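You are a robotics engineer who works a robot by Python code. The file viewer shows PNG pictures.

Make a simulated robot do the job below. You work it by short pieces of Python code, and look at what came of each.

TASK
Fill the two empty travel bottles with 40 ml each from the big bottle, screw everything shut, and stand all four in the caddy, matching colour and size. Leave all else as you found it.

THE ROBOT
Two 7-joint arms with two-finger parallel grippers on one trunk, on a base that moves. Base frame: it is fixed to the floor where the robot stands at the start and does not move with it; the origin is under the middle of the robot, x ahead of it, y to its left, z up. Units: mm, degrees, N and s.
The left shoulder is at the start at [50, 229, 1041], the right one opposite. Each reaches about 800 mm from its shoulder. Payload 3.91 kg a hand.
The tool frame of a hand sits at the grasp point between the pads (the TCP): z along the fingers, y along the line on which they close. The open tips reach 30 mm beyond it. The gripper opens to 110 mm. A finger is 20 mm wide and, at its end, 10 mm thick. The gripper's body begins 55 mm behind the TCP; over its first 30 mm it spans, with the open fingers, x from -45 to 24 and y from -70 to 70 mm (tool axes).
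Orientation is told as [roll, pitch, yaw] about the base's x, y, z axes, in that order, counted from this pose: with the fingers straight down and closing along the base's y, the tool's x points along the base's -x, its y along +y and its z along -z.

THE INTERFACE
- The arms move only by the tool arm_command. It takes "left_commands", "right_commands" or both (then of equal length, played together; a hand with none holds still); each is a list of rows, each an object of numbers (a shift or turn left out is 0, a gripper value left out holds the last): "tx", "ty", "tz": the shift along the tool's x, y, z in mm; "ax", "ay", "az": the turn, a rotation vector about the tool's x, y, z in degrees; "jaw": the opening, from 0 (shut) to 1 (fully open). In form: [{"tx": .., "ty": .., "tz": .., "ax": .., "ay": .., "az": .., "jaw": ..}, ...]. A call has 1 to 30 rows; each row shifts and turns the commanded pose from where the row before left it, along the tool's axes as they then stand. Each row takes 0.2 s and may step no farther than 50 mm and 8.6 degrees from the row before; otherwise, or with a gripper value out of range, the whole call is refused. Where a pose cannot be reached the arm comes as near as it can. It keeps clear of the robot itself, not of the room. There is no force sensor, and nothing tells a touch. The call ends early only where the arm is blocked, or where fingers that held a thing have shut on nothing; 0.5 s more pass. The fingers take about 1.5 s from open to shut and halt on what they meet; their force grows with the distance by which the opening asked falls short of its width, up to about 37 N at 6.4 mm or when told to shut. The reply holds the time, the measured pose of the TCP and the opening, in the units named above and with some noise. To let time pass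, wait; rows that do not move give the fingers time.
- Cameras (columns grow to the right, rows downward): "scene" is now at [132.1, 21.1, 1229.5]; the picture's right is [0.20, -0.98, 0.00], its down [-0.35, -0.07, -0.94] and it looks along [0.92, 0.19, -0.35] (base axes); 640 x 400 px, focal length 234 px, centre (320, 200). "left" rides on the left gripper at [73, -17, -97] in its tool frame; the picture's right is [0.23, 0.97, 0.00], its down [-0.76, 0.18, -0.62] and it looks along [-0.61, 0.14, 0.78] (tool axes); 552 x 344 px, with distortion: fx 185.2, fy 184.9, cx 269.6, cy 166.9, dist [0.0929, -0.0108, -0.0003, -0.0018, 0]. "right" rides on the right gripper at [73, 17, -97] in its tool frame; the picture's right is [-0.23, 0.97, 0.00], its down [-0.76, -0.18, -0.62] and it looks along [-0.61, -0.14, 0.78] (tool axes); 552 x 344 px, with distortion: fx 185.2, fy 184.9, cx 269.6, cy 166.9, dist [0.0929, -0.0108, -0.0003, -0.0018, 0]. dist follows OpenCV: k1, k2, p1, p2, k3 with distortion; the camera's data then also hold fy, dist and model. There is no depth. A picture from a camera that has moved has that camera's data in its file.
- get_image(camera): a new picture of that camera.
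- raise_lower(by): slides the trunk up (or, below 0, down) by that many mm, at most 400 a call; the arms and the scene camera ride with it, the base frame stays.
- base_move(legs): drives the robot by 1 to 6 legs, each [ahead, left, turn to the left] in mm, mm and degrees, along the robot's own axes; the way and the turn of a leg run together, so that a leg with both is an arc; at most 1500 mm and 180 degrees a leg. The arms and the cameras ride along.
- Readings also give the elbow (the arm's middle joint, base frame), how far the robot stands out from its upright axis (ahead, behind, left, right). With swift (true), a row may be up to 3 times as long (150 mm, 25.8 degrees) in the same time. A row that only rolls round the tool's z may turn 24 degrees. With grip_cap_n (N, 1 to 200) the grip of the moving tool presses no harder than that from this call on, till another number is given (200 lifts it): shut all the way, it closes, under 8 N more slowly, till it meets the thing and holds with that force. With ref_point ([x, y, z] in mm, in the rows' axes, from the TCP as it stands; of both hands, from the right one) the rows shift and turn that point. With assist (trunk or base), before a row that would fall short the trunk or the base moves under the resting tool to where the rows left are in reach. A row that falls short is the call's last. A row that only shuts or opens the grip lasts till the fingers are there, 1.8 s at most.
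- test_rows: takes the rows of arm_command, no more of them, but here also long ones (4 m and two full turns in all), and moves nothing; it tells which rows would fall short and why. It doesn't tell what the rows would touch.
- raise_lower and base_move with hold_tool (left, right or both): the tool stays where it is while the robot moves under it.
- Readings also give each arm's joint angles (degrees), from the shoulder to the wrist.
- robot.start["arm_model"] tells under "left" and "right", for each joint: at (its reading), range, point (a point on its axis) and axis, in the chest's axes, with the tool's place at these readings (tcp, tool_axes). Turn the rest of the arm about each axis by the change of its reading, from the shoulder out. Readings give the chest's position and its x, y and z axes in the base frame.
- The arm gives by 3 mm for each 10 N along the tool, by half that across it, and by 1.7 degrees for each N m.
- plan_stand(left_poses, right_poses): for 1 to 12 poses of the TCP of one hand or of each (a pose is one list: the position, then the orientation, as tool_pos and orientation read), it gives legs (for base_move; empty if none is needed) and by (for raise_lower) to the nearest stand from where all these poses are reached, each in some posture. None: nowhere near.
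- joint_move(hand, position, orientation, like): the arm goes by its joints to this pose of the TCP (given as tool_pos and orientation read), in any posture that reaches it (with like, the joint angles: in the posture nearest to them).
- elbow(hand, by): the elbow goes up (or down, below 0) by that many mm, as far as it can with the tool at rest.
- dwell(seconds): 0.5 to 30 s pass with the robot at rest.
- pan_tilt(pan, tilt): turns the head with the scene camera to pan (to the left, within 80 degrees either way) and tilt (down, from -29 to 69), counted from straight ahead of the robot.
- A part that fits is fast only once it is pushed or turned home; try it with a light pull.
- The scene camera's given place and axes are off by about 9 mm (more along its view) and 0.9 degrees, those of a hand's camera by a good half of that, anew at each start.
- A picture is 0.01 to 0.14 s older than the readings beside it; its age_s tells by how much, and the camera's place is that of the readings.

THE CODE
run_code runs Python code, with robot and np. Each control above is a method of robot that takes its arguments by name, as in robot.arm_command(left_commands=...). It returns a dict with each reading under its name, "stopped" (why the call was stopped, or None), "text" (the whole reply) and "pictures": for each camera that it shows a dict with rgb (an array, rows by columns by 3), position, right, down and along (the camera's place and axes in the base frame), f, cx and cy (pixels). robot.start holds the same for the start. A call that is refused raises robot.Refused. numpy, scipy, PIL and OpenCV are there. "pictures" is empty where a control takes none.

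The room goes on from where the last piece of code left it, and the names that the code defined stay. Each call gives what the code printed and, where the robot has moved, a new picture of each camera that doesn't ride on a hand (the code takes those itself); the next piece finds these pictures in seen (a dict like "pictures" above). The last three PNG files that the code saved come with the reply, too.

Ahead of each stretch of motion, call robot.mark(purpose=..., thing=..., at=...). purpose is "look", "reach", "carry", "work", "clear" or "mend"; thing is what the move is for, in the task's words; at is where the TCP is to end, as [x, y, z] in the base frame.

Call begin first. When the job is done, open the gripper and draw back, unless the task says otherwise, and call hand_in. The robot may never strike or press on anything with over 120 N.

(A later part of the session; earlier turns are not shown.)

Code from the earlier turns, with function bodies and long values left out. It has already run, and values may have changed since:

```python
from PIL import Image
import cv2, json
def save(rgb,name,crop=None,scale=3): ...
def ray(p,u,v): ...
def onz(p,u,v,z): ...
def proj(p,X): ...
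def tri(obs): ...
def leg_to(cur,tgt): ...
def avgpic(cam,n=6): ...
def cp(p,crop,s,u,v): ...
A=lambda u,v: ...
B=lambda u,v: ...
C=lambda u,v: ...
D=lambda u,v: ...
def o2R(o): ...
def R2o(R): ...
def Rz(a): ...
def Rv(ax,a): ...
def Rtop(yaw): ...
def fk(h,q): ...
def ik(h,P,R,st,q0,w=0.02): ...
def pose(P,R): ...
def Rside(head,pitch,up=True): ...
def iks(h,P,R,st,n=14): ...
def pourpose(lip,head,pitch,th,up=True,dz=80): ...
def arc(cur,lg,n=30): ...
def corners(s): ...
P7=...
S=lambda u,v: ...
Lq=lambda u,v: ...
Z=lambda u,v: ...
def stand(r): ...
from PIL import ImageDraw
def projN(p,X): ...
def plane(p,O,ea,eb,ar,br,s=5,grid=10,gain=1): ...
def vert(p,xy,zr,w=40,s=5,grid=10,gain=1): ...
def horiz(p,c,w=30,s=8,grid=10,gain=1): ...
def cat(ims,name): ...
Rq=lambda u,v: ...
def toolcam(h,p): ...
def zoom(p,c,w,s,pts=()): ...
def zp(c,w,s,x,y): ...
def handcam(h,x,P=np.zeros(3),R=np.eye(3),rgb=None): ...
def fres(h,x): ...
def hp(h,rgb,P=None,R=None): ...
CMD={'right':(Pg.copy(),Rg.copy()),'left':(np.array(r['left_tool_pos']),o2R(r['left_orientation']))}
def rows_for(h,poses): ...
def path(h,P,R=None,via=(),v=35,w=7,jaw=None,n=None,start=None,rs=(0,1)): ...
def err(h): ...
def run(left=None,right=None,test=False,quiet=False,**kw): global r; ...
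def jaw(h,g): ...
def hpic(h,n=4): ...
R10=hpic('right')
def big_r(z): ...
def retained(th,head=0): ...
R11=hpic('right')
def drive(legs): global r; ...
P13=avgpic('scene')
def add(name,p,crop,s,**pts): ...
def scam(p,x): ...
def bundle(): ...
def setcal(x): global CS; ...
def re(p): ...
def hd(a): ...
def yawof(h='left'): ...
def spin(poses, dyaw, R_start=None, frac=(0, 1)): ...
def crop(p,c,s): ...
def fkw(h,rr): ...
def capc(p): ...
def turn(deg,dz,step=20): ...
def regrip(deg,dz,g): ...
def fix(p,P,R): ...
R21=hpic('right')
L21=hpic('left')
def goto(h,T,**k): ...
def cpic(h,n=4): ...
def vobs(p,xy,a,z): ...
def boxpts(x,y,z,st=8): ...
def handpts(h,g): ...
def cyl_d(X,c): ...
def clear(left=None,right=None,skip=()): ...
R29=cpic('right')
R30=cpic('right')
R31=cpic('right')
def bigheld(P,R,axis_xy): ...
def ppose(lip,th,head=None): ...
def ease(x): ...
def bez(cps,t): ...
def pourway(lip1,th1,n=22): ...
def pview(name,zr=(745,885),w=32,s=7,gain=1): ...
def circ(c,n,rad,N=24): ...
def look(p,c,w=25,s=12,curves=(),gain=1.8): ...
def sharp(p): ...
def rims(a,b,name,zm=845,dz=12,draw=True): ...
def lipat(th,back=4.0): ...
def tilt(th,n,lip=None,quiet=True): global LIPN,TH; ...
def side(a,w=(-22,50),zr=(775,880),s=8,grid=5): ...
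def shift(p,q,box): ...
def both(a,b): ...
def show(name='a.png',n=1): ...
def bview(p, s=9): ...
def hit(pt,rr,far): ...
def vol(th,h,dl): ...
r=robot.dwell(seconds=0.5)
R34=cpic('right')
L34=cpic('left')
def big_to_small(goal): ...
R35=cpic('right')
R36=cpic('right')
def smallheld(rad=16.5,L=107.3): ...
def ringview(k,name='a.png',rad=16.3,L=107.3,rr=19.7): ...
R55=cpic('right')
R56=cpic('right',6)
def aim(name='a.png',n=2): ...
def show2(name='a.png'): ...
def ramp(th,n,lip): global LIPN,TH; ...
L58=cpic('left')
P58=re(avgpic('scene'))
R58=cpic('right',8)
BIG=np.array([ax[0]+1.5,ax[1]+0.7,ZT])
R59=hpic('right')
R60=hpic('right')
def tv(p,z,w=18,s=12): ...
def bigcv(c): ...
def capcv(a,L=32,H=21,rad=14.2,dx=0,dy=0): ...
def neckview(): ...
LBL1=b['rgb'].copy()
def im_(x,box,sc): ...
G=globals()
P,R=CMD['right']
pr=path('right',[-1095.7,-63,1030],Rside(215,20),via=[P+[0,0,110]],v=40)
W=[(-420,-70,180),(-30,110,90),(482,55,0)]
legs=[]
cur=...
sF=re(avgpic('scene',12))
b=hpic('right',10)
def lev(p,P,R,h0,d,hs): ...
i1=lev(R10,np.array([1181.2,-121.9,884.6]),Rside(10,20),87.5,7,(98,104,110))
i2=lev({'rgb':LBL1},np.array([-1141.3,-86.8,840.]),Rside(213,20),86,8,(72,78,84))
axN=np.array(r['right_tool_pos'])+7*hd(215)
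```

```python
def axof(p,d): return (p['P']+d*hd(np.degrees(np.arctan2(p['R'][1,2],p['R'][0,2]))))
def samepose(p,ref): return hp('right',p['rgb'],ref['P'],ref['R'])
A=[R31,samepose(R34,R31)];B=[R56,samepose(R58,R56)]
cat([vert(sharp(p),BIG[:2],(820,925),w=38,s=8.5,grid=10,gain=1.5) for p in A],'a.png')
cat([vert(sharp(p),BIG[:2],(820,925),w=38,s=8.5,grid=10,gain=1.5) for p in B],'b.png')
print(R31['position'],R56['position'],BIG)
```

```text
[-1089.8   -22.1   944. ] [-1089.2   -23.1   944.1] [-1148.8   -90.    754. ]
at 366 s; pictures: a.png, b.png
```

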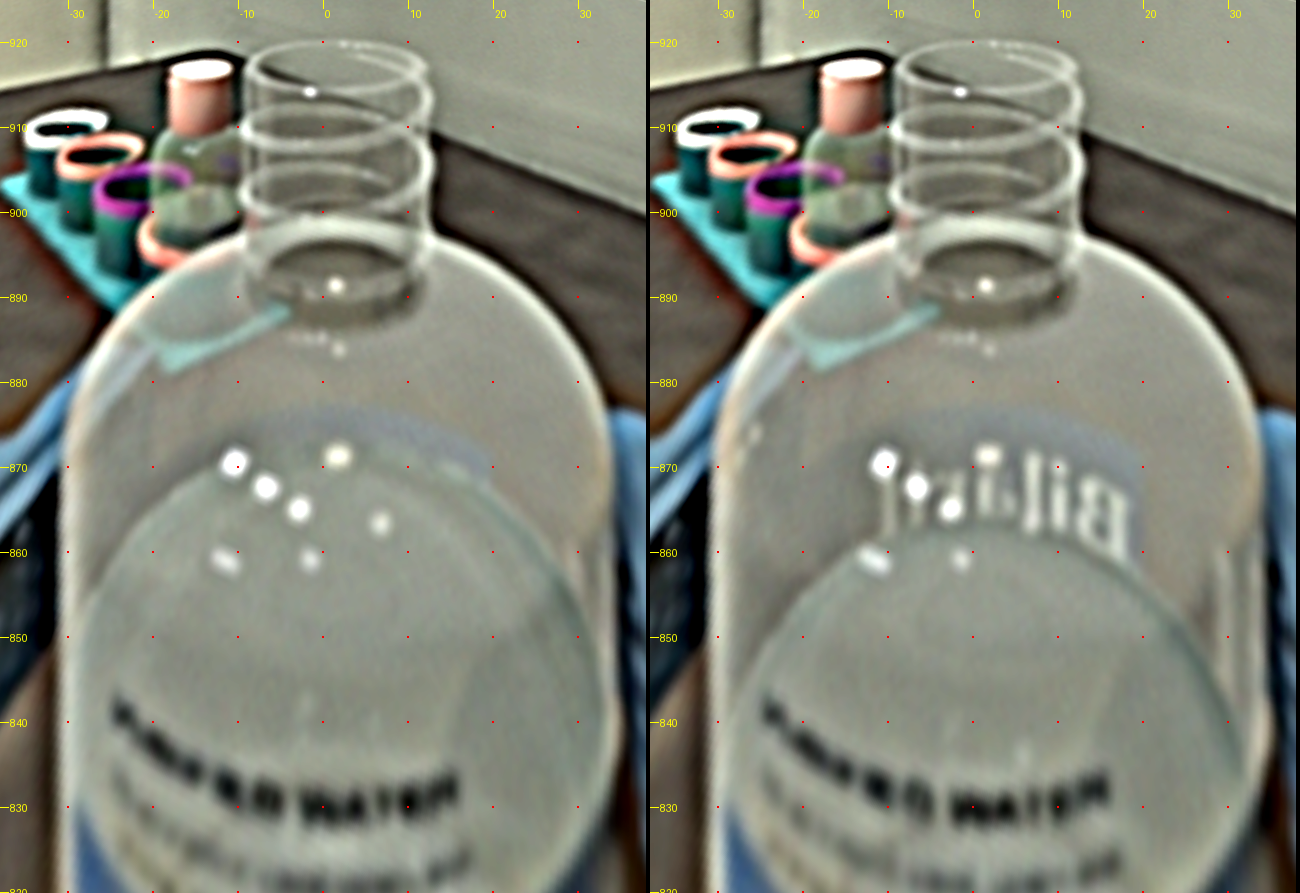

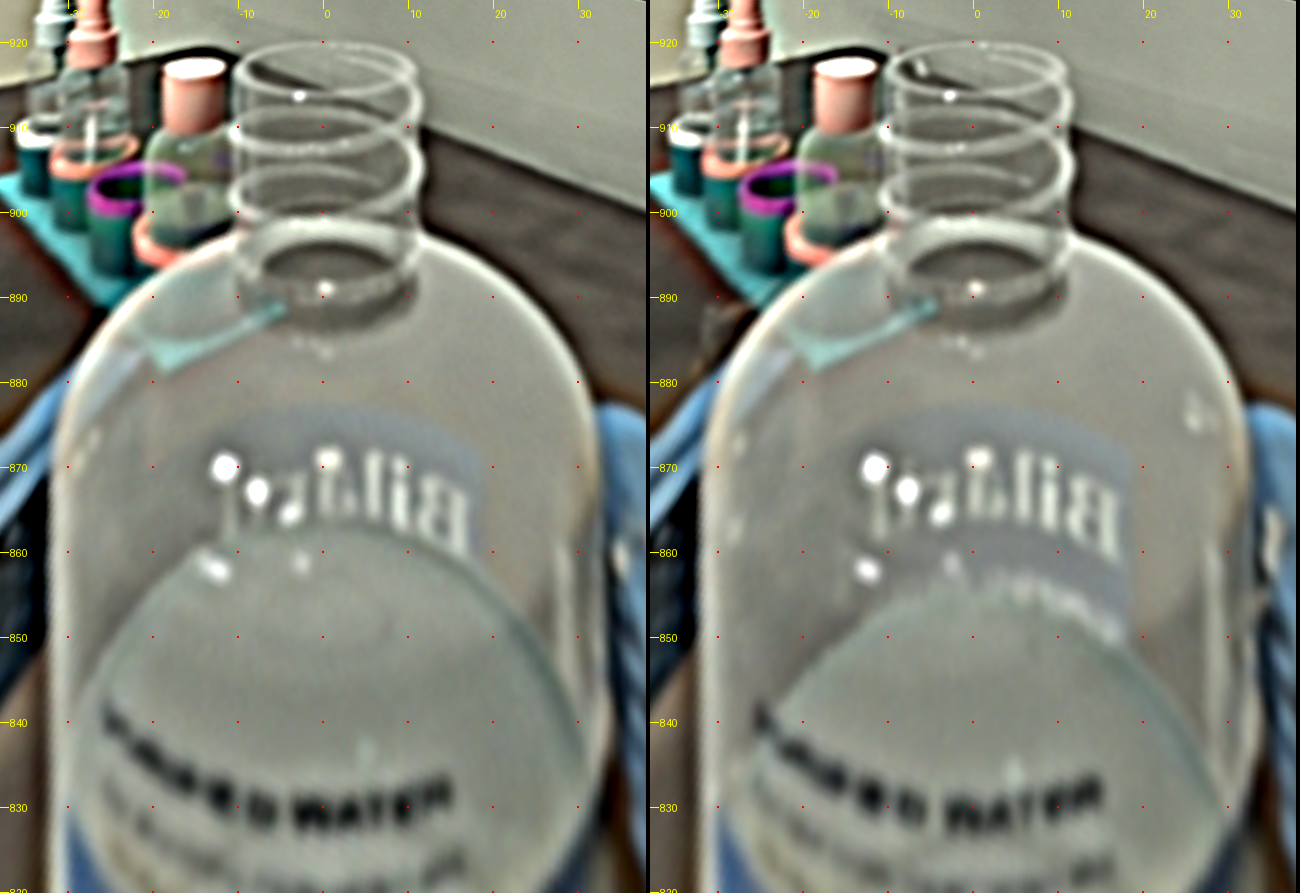

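```python
import linecache
cat([vert(sharp(p),[-1068.5,-220],(745,860),w=22,s=7.3,grid=10,gain=1.5) for p in (R21,R35,R59,R60)],'a.png')
cat([vert(sharp(p),[-1068.5,-220],(735,860),w=22,s=7.3,grid=10,gain=1.5) for p in (L21,L34,L58,P58)],'b.png')
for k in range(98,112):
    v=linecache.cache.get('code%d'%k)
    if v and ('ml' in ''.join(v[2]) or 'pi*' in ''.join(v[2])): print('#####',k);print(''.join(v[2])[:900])
```

```text
at 366 s; pictures: a.png, b.png
```

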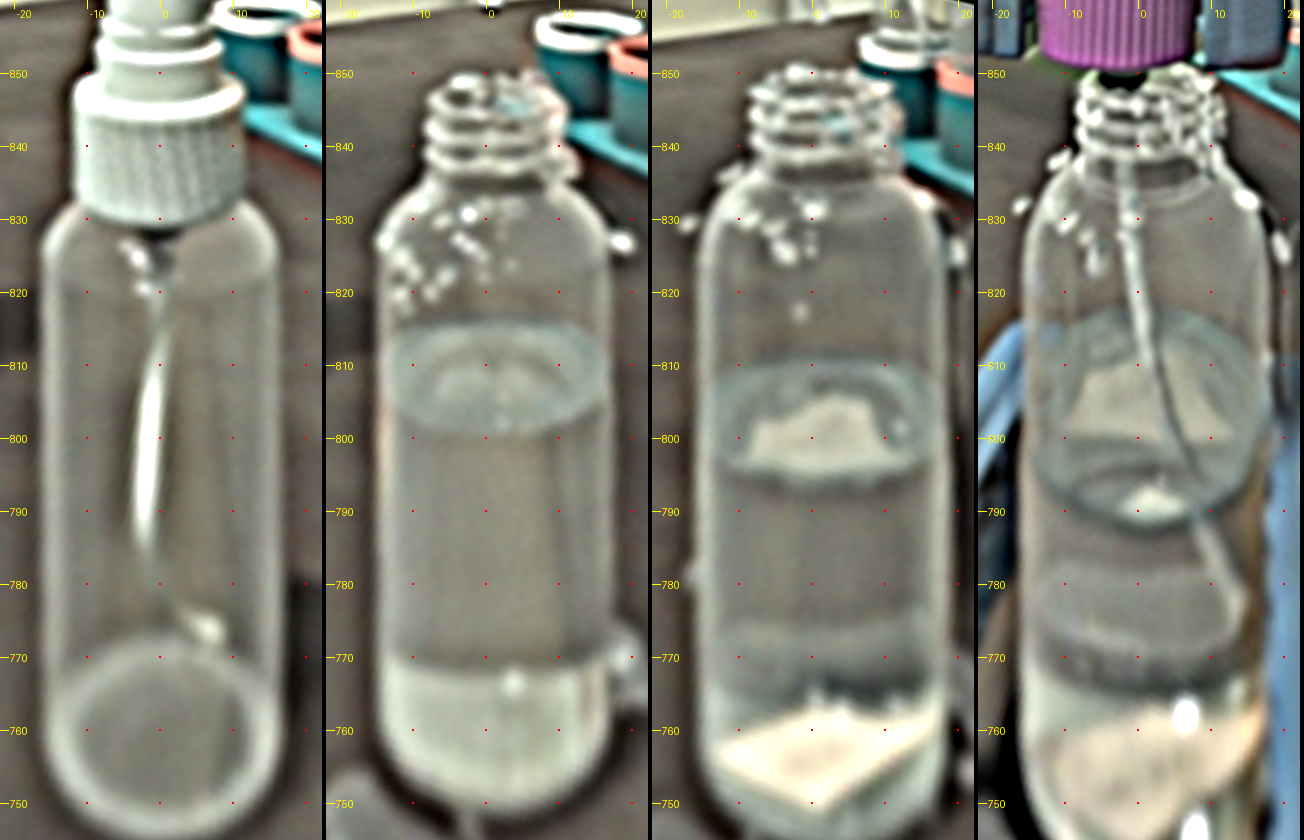

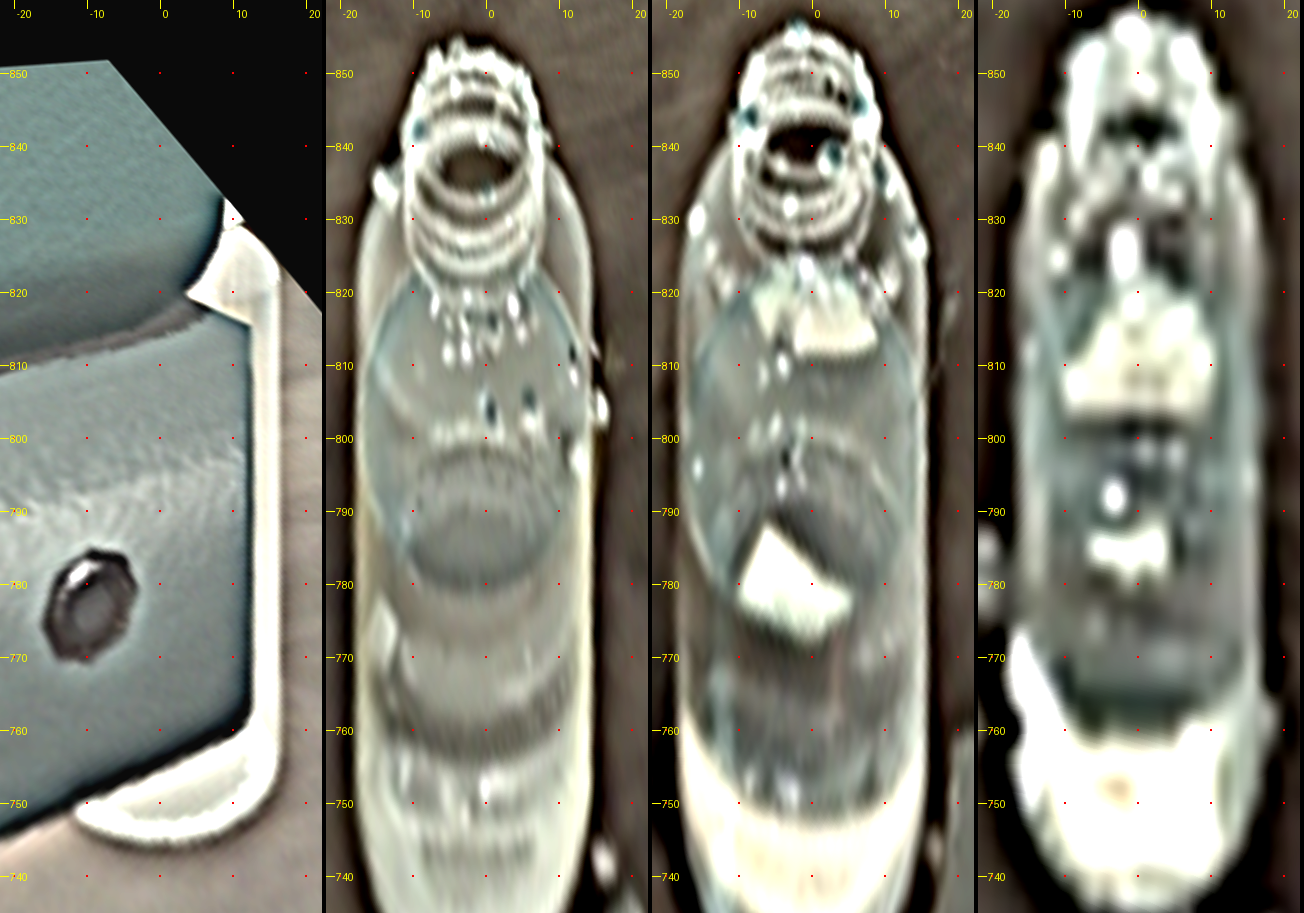

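```python
for k in ('R21','R35','R36','R59','R60','R40','R41','R42','R43','R46','R66','R48','R47'): print(k,G[k]['position'],np.round(np.linalg.norm(G[k]['position'][:2]-np.array([-1068.5,-220])),1))
cat([vert(p,[-1068.5,-220],(740,856),w=21,s=10,grid=5,gain=2) for p in (R21,R35,R59)],'a.png')
cat([vert(p,[-1068.5,-220],(740,856),w=21,s=10,grid=5,gain=2) for p in (R29,R36,R60)],'b.png')
```

```text
R21 [-985.9  -95.   895.3] 149.8
R35 [-985.1  -95.5  891.2] 149.9
R36 [-1025.1  -142.8   883.2] 88.6
R59 [-982.6  -94.   889.6] 152.5
R60 [-1023.7  -140.3   883. ] 91.5
R40 [-1025.1  -142.8   883.2] 88.6
R41 [-1025.1  -142.8   883.2] 88.6
R42 [-1025.1  -142.8   883.2] 88.6
R43 [-1025.1  -142.8   883.2] 88.6
R46 [-1025.1  -142.8   883.2] 88.6
R66 [-1023.3  -140.    883.4] 91.9
R48 [-1025.1  -142.8   883.2] 88.6
R47 [-1025.1  -142.8   883.2] 88.6
at 366 s; pictures: a.png, b.png
```

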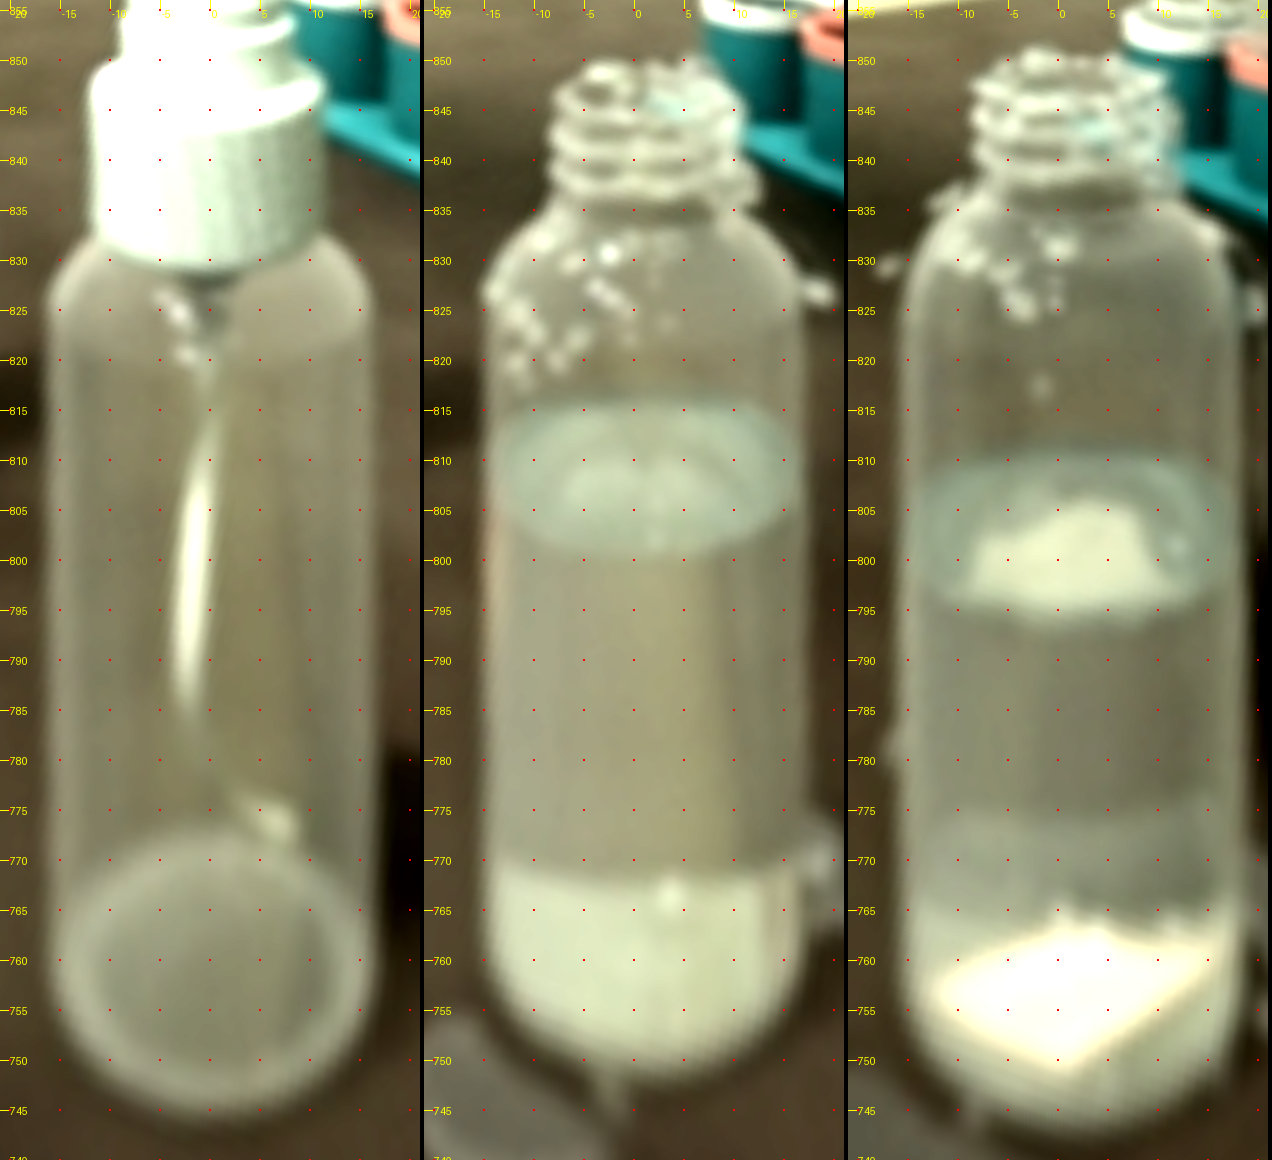

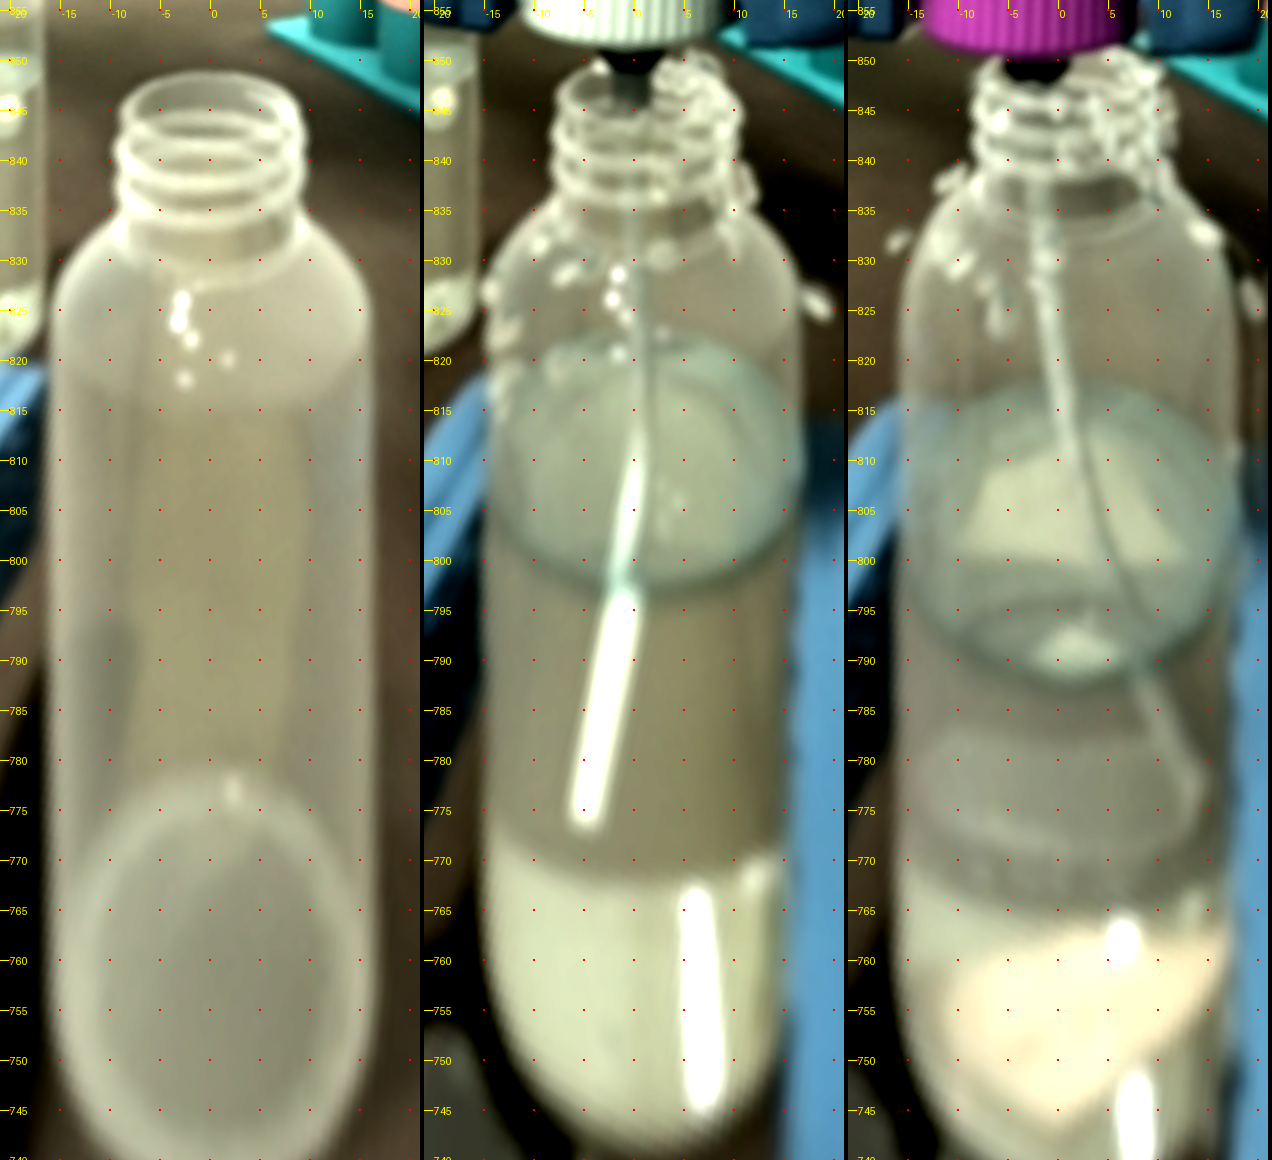

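```python
def unwrap(p,c,rad,zr,angs=(-100,100),s=10,da=0.35):
    # far wall of a cylinder, unrolled: columns = angle from the line of sight, rows = z
    d=np.array([c[0],c[1],0.])-p['position'];d[2]=0;d/=np.linalg.norm(d);ea=np.array([d[1],-d[0],0])
    t=np.radians(np.arange(angs[0],angs[1],da));z=np.arange(zr[1],zr[0],-1/s)-.5/s
    X=np.array([c[0],c[1],0.])+rad*(np.cos(t)[None,:,None]*d+np.sin(t)[None,:,None]*ea)+z[:,None,None]*np.array([0,0,1.])
    u,v=projN(p,X);return cv2.remap(p['rgb'].astype(np.float32),u.astype(np.float32),v.astype(np.float32),cv2.INTER_CUBIC),np.degrees(t),z
def vsamp(p,xy,ar,zr,s=10):
    d=np.array([xy[0],xy[1],0.])-p['position'];d[2]=0;D=np.linalg.norm(d);d/=D;ea=np.array([d[1],-d[0],0])
    a=np.arange(ar[0],ar[1],1/s);z=np.arange(zr[0],zr[1],1/s)
    X=np.array([xy[0],xy[1],0.])+a[None,:,None]*ea+z[:,None,None]*np.array([0,0,1.])
    u,v=projN(p,X);return cv2.remap(p['rgb'].astype(np.float32),u.astype(np.float32),v.astype(np.float32),cv2.INTER_CUBIC),a,z,D,d,ea
def edge(p,xy,a0,zr,w=3):
    im,a,z,D,d,ea=vsamp(p,xy,(a0-w,a0+w),zr);g=((im/255)**2.2).mean(0);g=np.nan_to_num(g)
    dg=np.linalg.norm(np.gradient(g,axis=0),axis=1);i=np.argmax(dg);m=(dg>0.5*dg[i])&(abs(a-a[i])<1.2)
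    return (a[m]*dg[m]).sum()/dg[m].sum()
for k,(l,r_) in dict(R31=(-31,34),R34=(-31,34),R56=(-32,32.5),R58=(-32,32.5),R30=(-30.5,33.7),R55=(-33,32.7)).items():
    p=G[k];p=samepose(p,R31) if k=='R34' else samepose(p,R56) if k=='R58' else p
    D=np.linalg.norm(p['position'][:2]-BIG[:2])
    out=[]
    for z in ((765,775),(800,810),(815,825),(830,840),(845,855),(860,868)):
        if D<100 and z[0]<810: continue
        e1,e2=edge(p,BIG,l,z),edge(p,BIG,r_,z);out.append((z[0],round(e1,2),round(e2,2),round(e2-e1,2)))
    print(k,round(D,1),p['position'][2].round(1),[tuple(map(float,o)) for o in out])
cat([vert(p,BIG[:2],(715,925),w=38,s=6,grid=5,gain=1.6) for p in (R30,R55)],'a.png')
```

```text
R31 89.9 944.0 [(815.0, -31.08, 35.19, 66.27), (830.0, -30.9, 34.38, 65.28), (845.0, -30.81, 34.3, 65.11), (860.0, -30.76, 33.99, 64.75)]
R34 89.9 944.0 [(815.0, -31.05, 35.14, 66.2), (830.0, -30.84, 34.3, 65.14), (845.0, -30.86, 34.29, 65.15), (860.0, -30.74, 33.99, 64.73)]
R56 89.7 944.1 [(815.0, -32.15, 34.2, 66.35), (830.0, -31.85, 32.91, 64.76), (845.0, -31.95, 33.17, 65.12), (860.0, -31.94, 30.03, 61.98)]
R58 89.7 944.1 [(815.0, -32.0, 34.18, 66.18), (830.0, -31.9, 33.04, 64.94), (845.0, -31.95, 33.33, 65.29), (860.0, -31.9, 34.46, 66.35)]
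R30 160.9 946.5 [(765.0, -28.39, 31.22, 59.6), (800.0, -29.55, 33.94, 63.49), (815.0, -29.76, 34.17, 63.93), (830.0, -29.65, 33.81, 63.46), (845.0, -29.74, 33.65, 63.39), (860.0, -29.79, 33.29, 63.08)]
R55 161.1 946.9 [(765.0, -31.12, 33.67, 64.79), (800.0, -32.75, 33.4, 66.14), (815.0, -32.7, 33.31, 66.01), (830.0, -32.72, 33.37, 66.09), (845.0, -33.03, 32.55, 65.58), (860.0, -32.9, 32.29, 65.2)]
at 366 s; pictures: a.png
```

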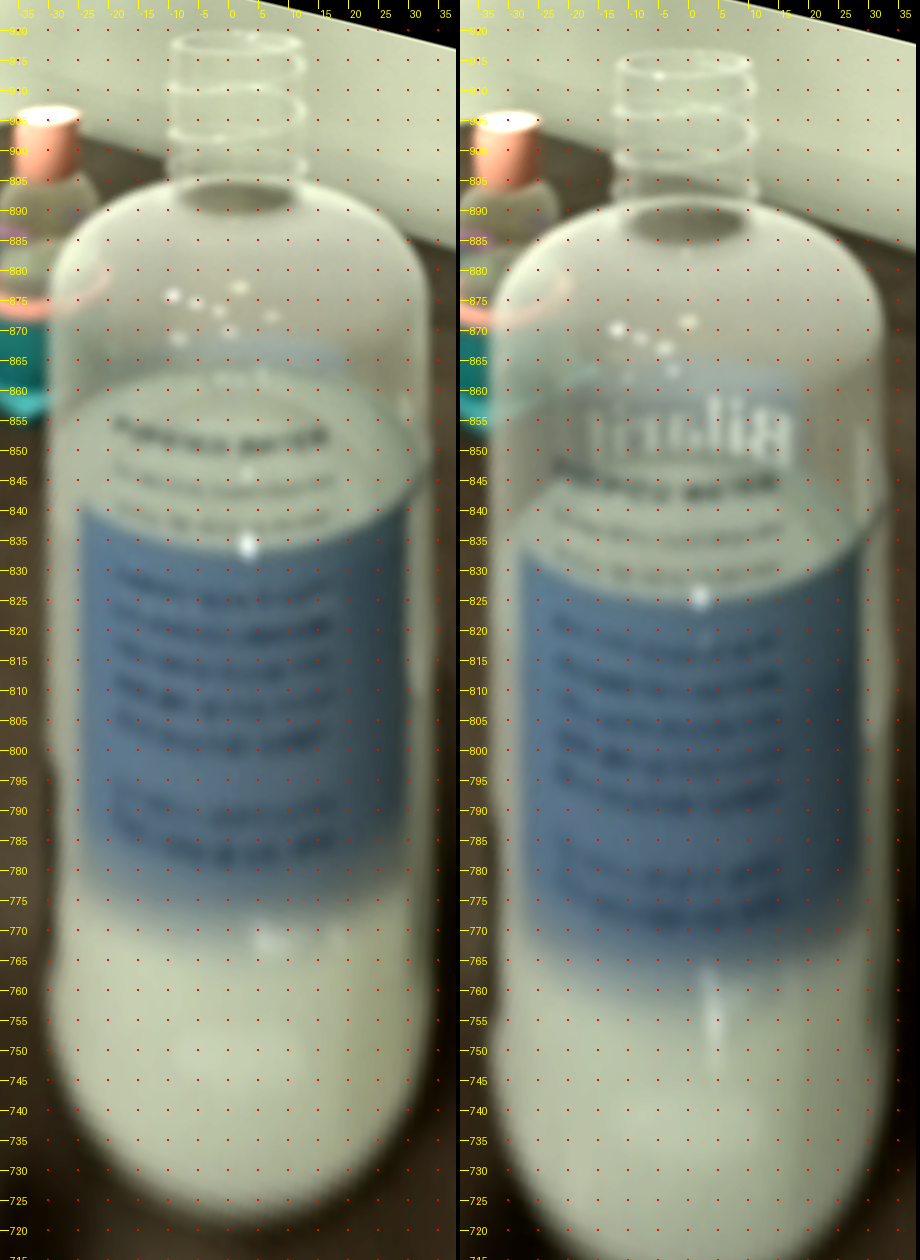

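```python
def axis_from(p,l,r_,rad):
    _,_,_,D,d,ea=vsamp(p,BIG,(0,1),(800,801))
    a1,a2=np.arctan(l/D),np.arctan(r_/D);m=(a1+a2)/2;Dn=rad/np.sin((a2-a1)/2)
    return p['position']+Dn*(np.cos(m)*d+np.sin(m)*ea),Dn
RO=32.3
cA,DA=axis_from(R31,-30.8,34.25,RO);cB,DB=axis_from(R56,-31.93,33.1,RO);print(DA,DB)
U=[unwrap(p,c,RO-0.7,(805,860),(-75,75),s=6,da=0.25) for p,c in zip(A+B,(cA,cA,cB,cB))]
def show_(im,z,gain=4):
    o=Image.fromarray(np.clip((im-np.median(im,axis=(0,1)))*gain+128,0,255).astype(np.uint8));d=ImageDraw.Draw(o)
    for zz in range(810,860,5):
        y=(860-zz)*6;d.line([(0,y),(8,y)],fill=(255,255,0));d.text((10,y-5),str(zz),fill=(255,255,0))
        for x in range(60,600,60): d.point((x,y),fill=(255,0,0))
    return o
ims=[show_(u[0],u[2]) for u in U]+[show_(U[0][0]-U[1][0],None,7),show_(U[2][0]-U[3][0],None,7)]
o=Image.new('RGB',(1210,1000))
for i,im in enumerate(ims):o.paste(im,((i%2)*605,(i//2)*334))
o.save('a.png')
```

```text
94.97940366797503 94.74320120772398
at 366 s; pictures: a.png
```

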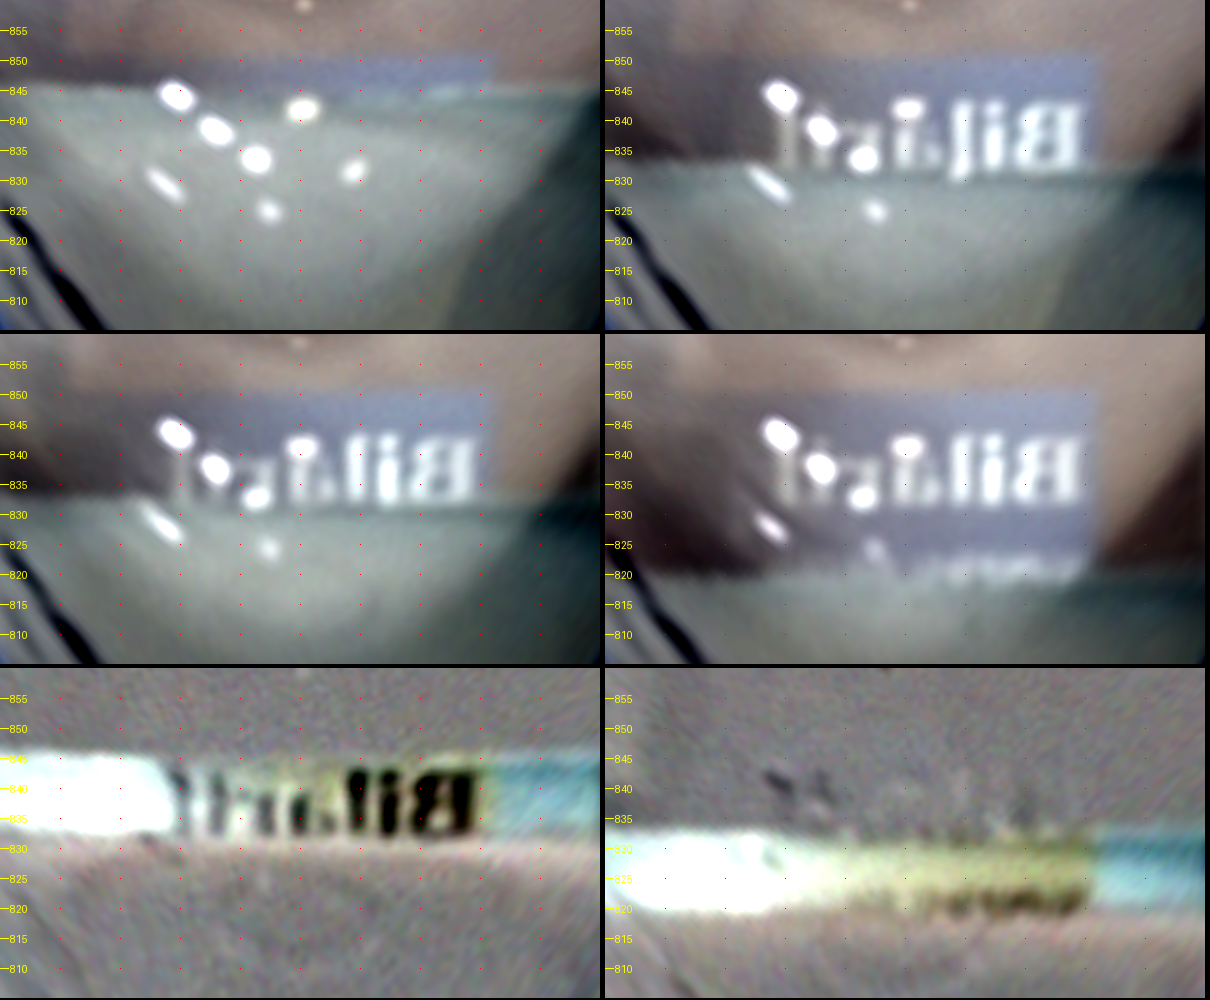

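```python
def line(u,ar,z0):
    im,t,z=u;g=im[:,(t>ar[0])&(t<ar[1])].mean(1);c=(g[:,1]-g[:,0])/g.mean(1)
    out=[]
    for sig in (g.mean(1),c):
        dg=np.abs(np.gradient(cv2.GaussianBlur(sig[:,None].astype(np.float32),(0,0),2).ravel()));m=abs(z-z0)<2.5;w=np.clip(dg*m-0.5*(dg*m).max(),0,None);out.append((z*w).sum()/w.sum())
    return np.array(out)
for ar in ((-72,-55),(-55,-40),(52,72)):
    L=[line(u,ar,z0) for u,z0 in zip(U,(845.3,832.5,832.5,820.2))]
    print(ar,L,'white ml',(L[0]-L[1])*np.pi*31.6**2/1000,'purple ml',(L[2]-L[3])*np.pi*31.6**2/1000)
```

```text
(-72, -55) [array([845.9, 844.6]), array([833.2, 833.5]), array([832.7, 831.7]), array([819.6, 821.1])] white ml [39.7 34.9] purple ml [41.1 33.4]
(-55, -40) [array([845.4, 844.9]), array([832.9, 832.4]), array([832.7, 833.3]), array([819.5, 819.9])] white ml [39.2 39. ] purple ml [41.6 42.1]
(52, 72) [array([844.4, 845.1]), array([831.1, 832.5]), array([831.4, 832.4]), array([821.3, 820. ])] white ml [41.4 39.4] purple ml [31.6 39. ]
at 366 s; pictures: none, as the robot has not moved
```

```python
robot.mark(purpose="carry",thing="big bottle",at=[1180.6,-123.3,884])
drive(legs)
r=robot.pan_tilt(pan=-5,tilt=30)
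s=avgpic('scene',6);b=hpic('right',4)
save(s['rgb'],'a.png',None,2)
cat([Image.fromarray(x['rgb']) for x in (R11,b)],'b.png')
print(r['robot x, y, heading'],r['right_tool_pos'],r['right_orientation'],r['left_tool_pos'])
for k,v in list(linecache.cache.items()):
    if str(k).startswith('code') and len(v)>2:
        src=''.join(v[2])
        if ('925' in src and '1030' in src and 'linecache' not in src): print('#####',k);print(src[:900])
```

```text
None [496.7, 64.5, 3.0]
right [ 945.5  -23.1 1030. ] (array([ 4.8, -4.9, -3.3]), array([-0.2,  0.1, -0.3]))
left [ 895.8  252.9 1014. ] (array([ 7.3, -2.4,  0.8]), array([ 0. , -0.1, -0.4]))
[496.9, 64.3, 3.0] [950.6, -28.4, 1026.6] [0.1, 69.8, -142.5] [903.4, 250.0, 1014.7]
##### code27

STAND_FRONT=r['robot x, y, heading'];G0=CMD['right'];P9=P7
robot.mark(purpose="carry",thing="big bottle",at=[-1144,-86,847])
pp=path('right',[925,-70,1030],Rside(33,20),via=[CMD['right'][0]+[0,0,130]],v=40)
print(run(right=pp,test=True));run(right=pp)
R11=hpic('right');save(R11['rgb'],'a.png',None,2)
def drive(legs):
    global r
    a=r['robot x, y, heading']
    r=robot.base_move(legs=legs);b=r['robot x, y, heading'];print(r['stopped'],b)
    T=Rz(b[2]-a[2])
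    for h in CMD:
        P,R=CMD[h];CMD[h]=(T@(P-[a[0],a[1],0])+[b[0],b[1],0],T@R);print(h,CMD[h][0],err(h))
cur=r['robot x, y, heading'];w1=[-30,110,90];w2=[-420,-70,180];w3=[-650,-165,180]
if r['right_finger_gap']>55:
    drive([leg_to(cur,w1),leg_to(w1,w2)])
at 377 s; pictures: scene, a.png, b.png
```

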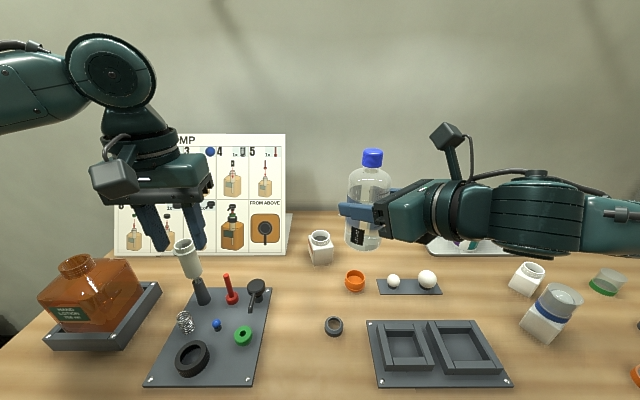

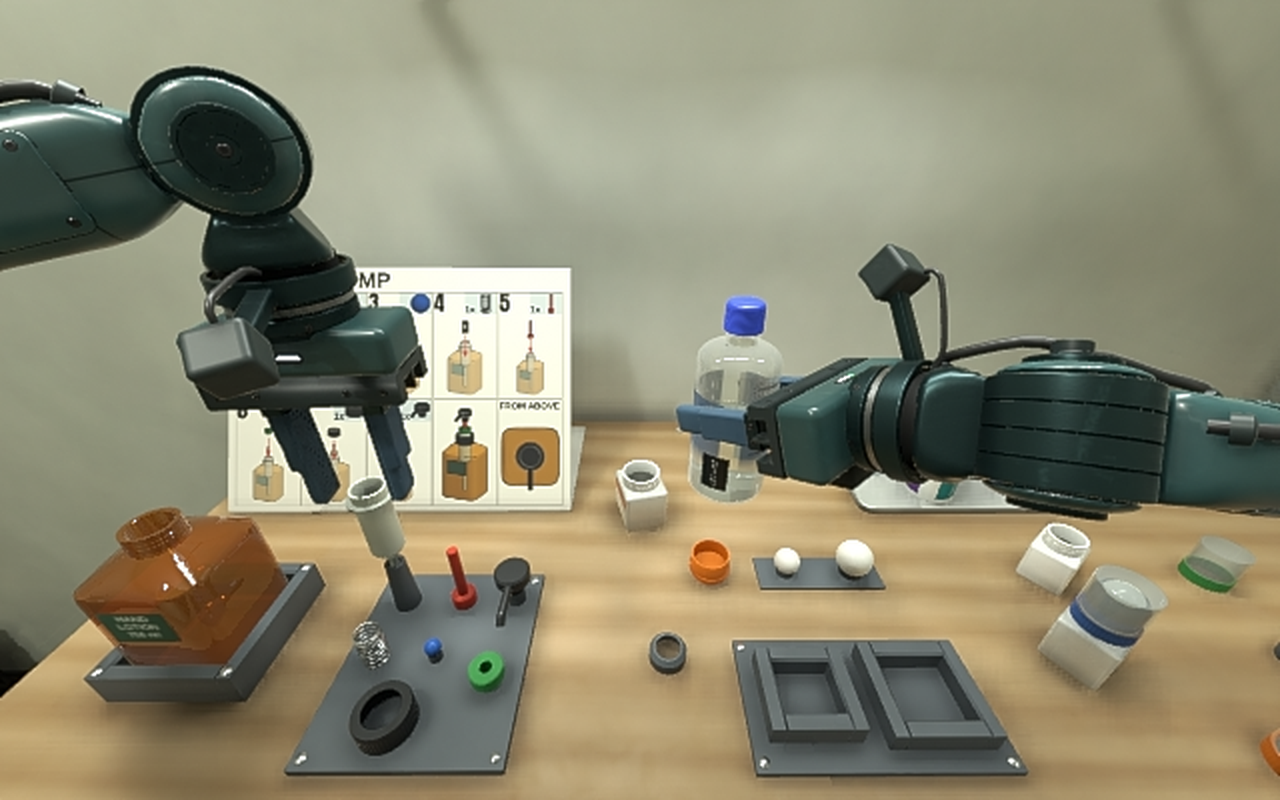

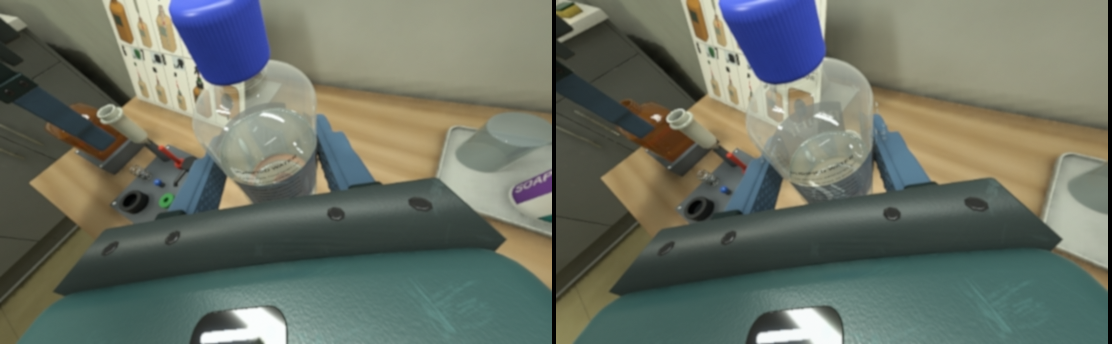

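```python
s=avgpic('scene',6)
i1=plane(re(P7),[0,0,800],[0,-1.,0],[1.,0,0],(-250,450),(740,1300),0.95,50)
i2=plane(re(s),[0,0,800],[0,-1.,0],[1.,0,0],(-250,450),(740,1300),0.95,50)
cat([i1,i2],'a.png');Image.blend(i1,i2,0.5).resize((1197,957)).save('b.png')
```

```text
at 377 s; pictures: a.png, b.png
```

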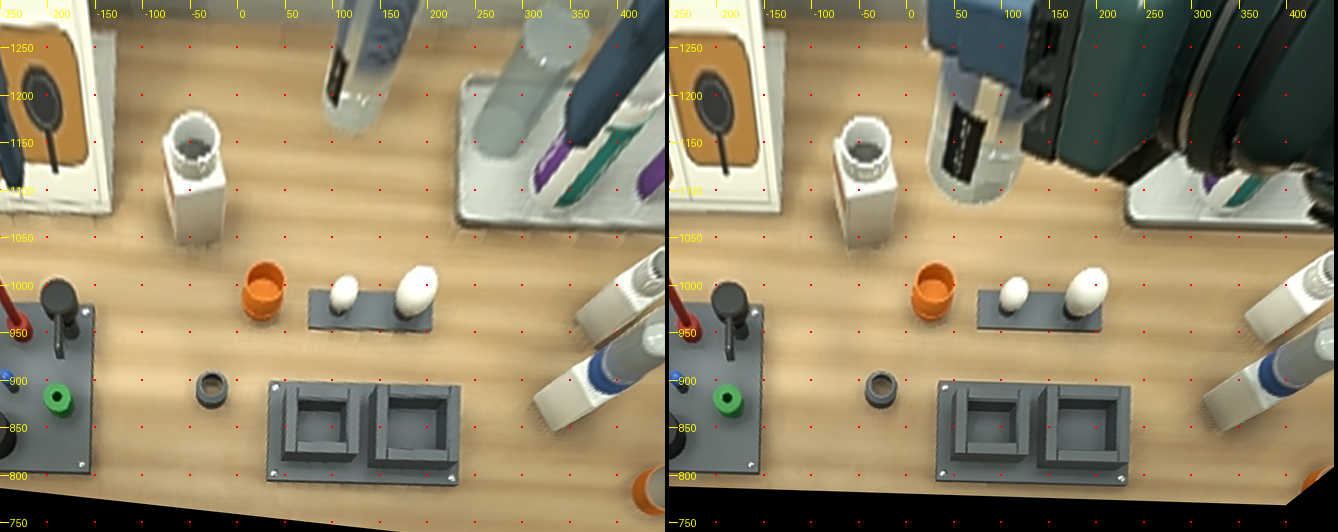

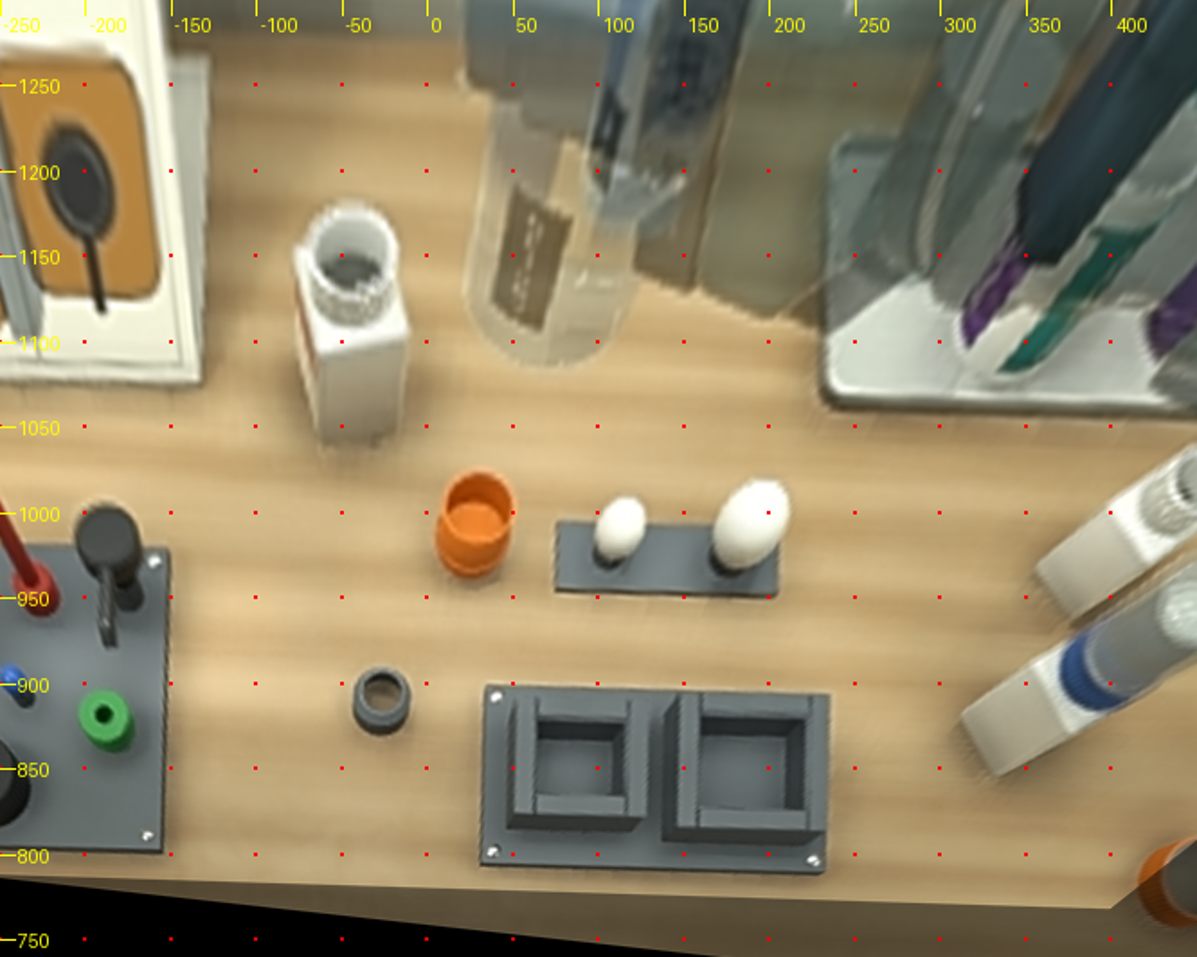

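```python
CMD['right']=(np.array([950.5,-28.2,1026.7]),Rside(37.4,20))
CMD['left']=(np.array(r['left_tool_pos']),o2R(r['left_orientation']))
T=np.array([1181,-122,891.])
pr=path('right',T,Rside(10,20),via=[T+[0,0,135]],v=38)
print(run(right=pr,test=True))
run(right=pr)
b=hpic('right',4);s=re(avgpic('scene',6))
cat([Image.fromarray(x['rgb']) for x in (R10,b)],'a.png')
cat([look(p,[1188,-121,860],130,2.4,(),1) for p in (re(P7),s)],'b.png')
```

```text
every row is in reach
t 380.9 right [1181. -122.  891.] err [-1.6 -2.4 -0.6] [-0.2  0.2  0.3] gap 62.8 q [78.2, 46.6, -89.2, 92.5, 14.4, -39.9, -103.4] elb [793.8, -365.9, 996.7] cz 1042.8
at 381 s; pictures: scene, a.png, b.png
```

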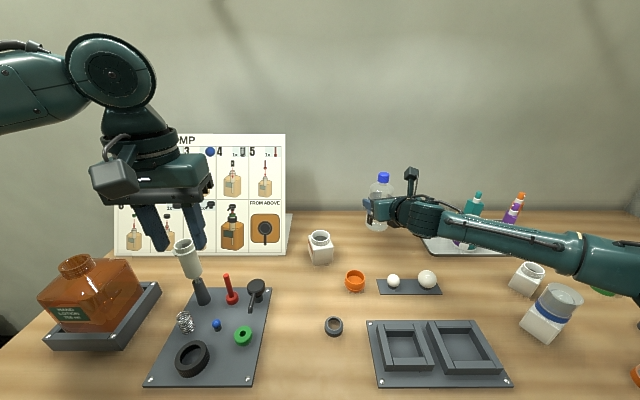

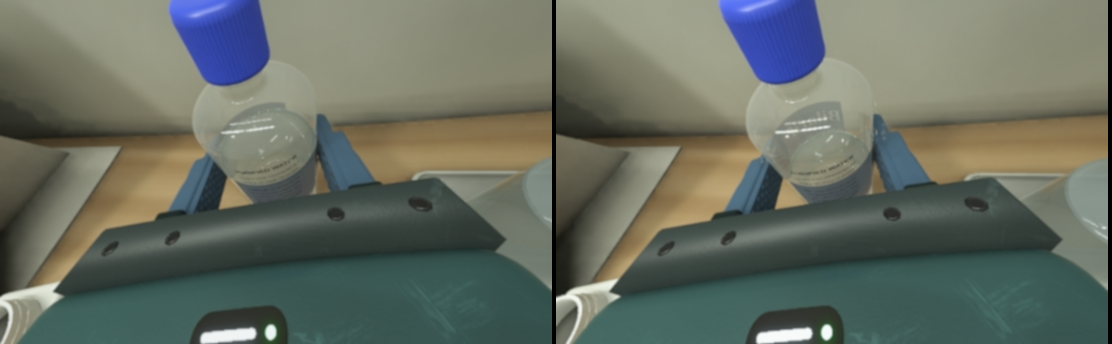

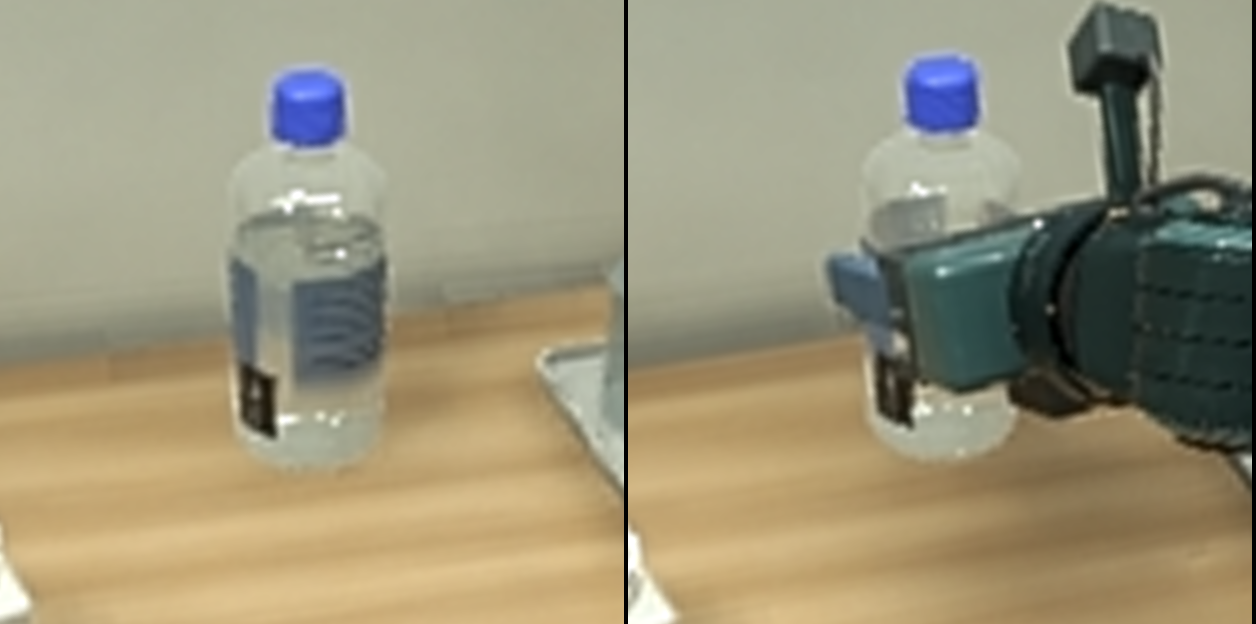

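```python
run(right=path('right',[1182.5,-120,881.5],n=3))
b=hpic('right',4);s=re(avgpic('scene',6))
cat([Image.fromarray(x['rgb']) for x in (R10,b)],'a.png')
cat([look(p,[1188,-121,860],130,2.4,(),1) for p in (re(P7),s)],'b.png')
```

```text
t 381.9 right [1182.5 -120.   881.5] err [-0.3 -1.1  1.1] [-0.2  0.1  0.2] gap 62.8 q [77.2, 45.7, -89.0, 91.4, 13.1, -39.5, -102.6] elb [796.8, -363.2, 988.7] cz 1042.9
at 382 s; pictures: scene, a.png, b.png
```

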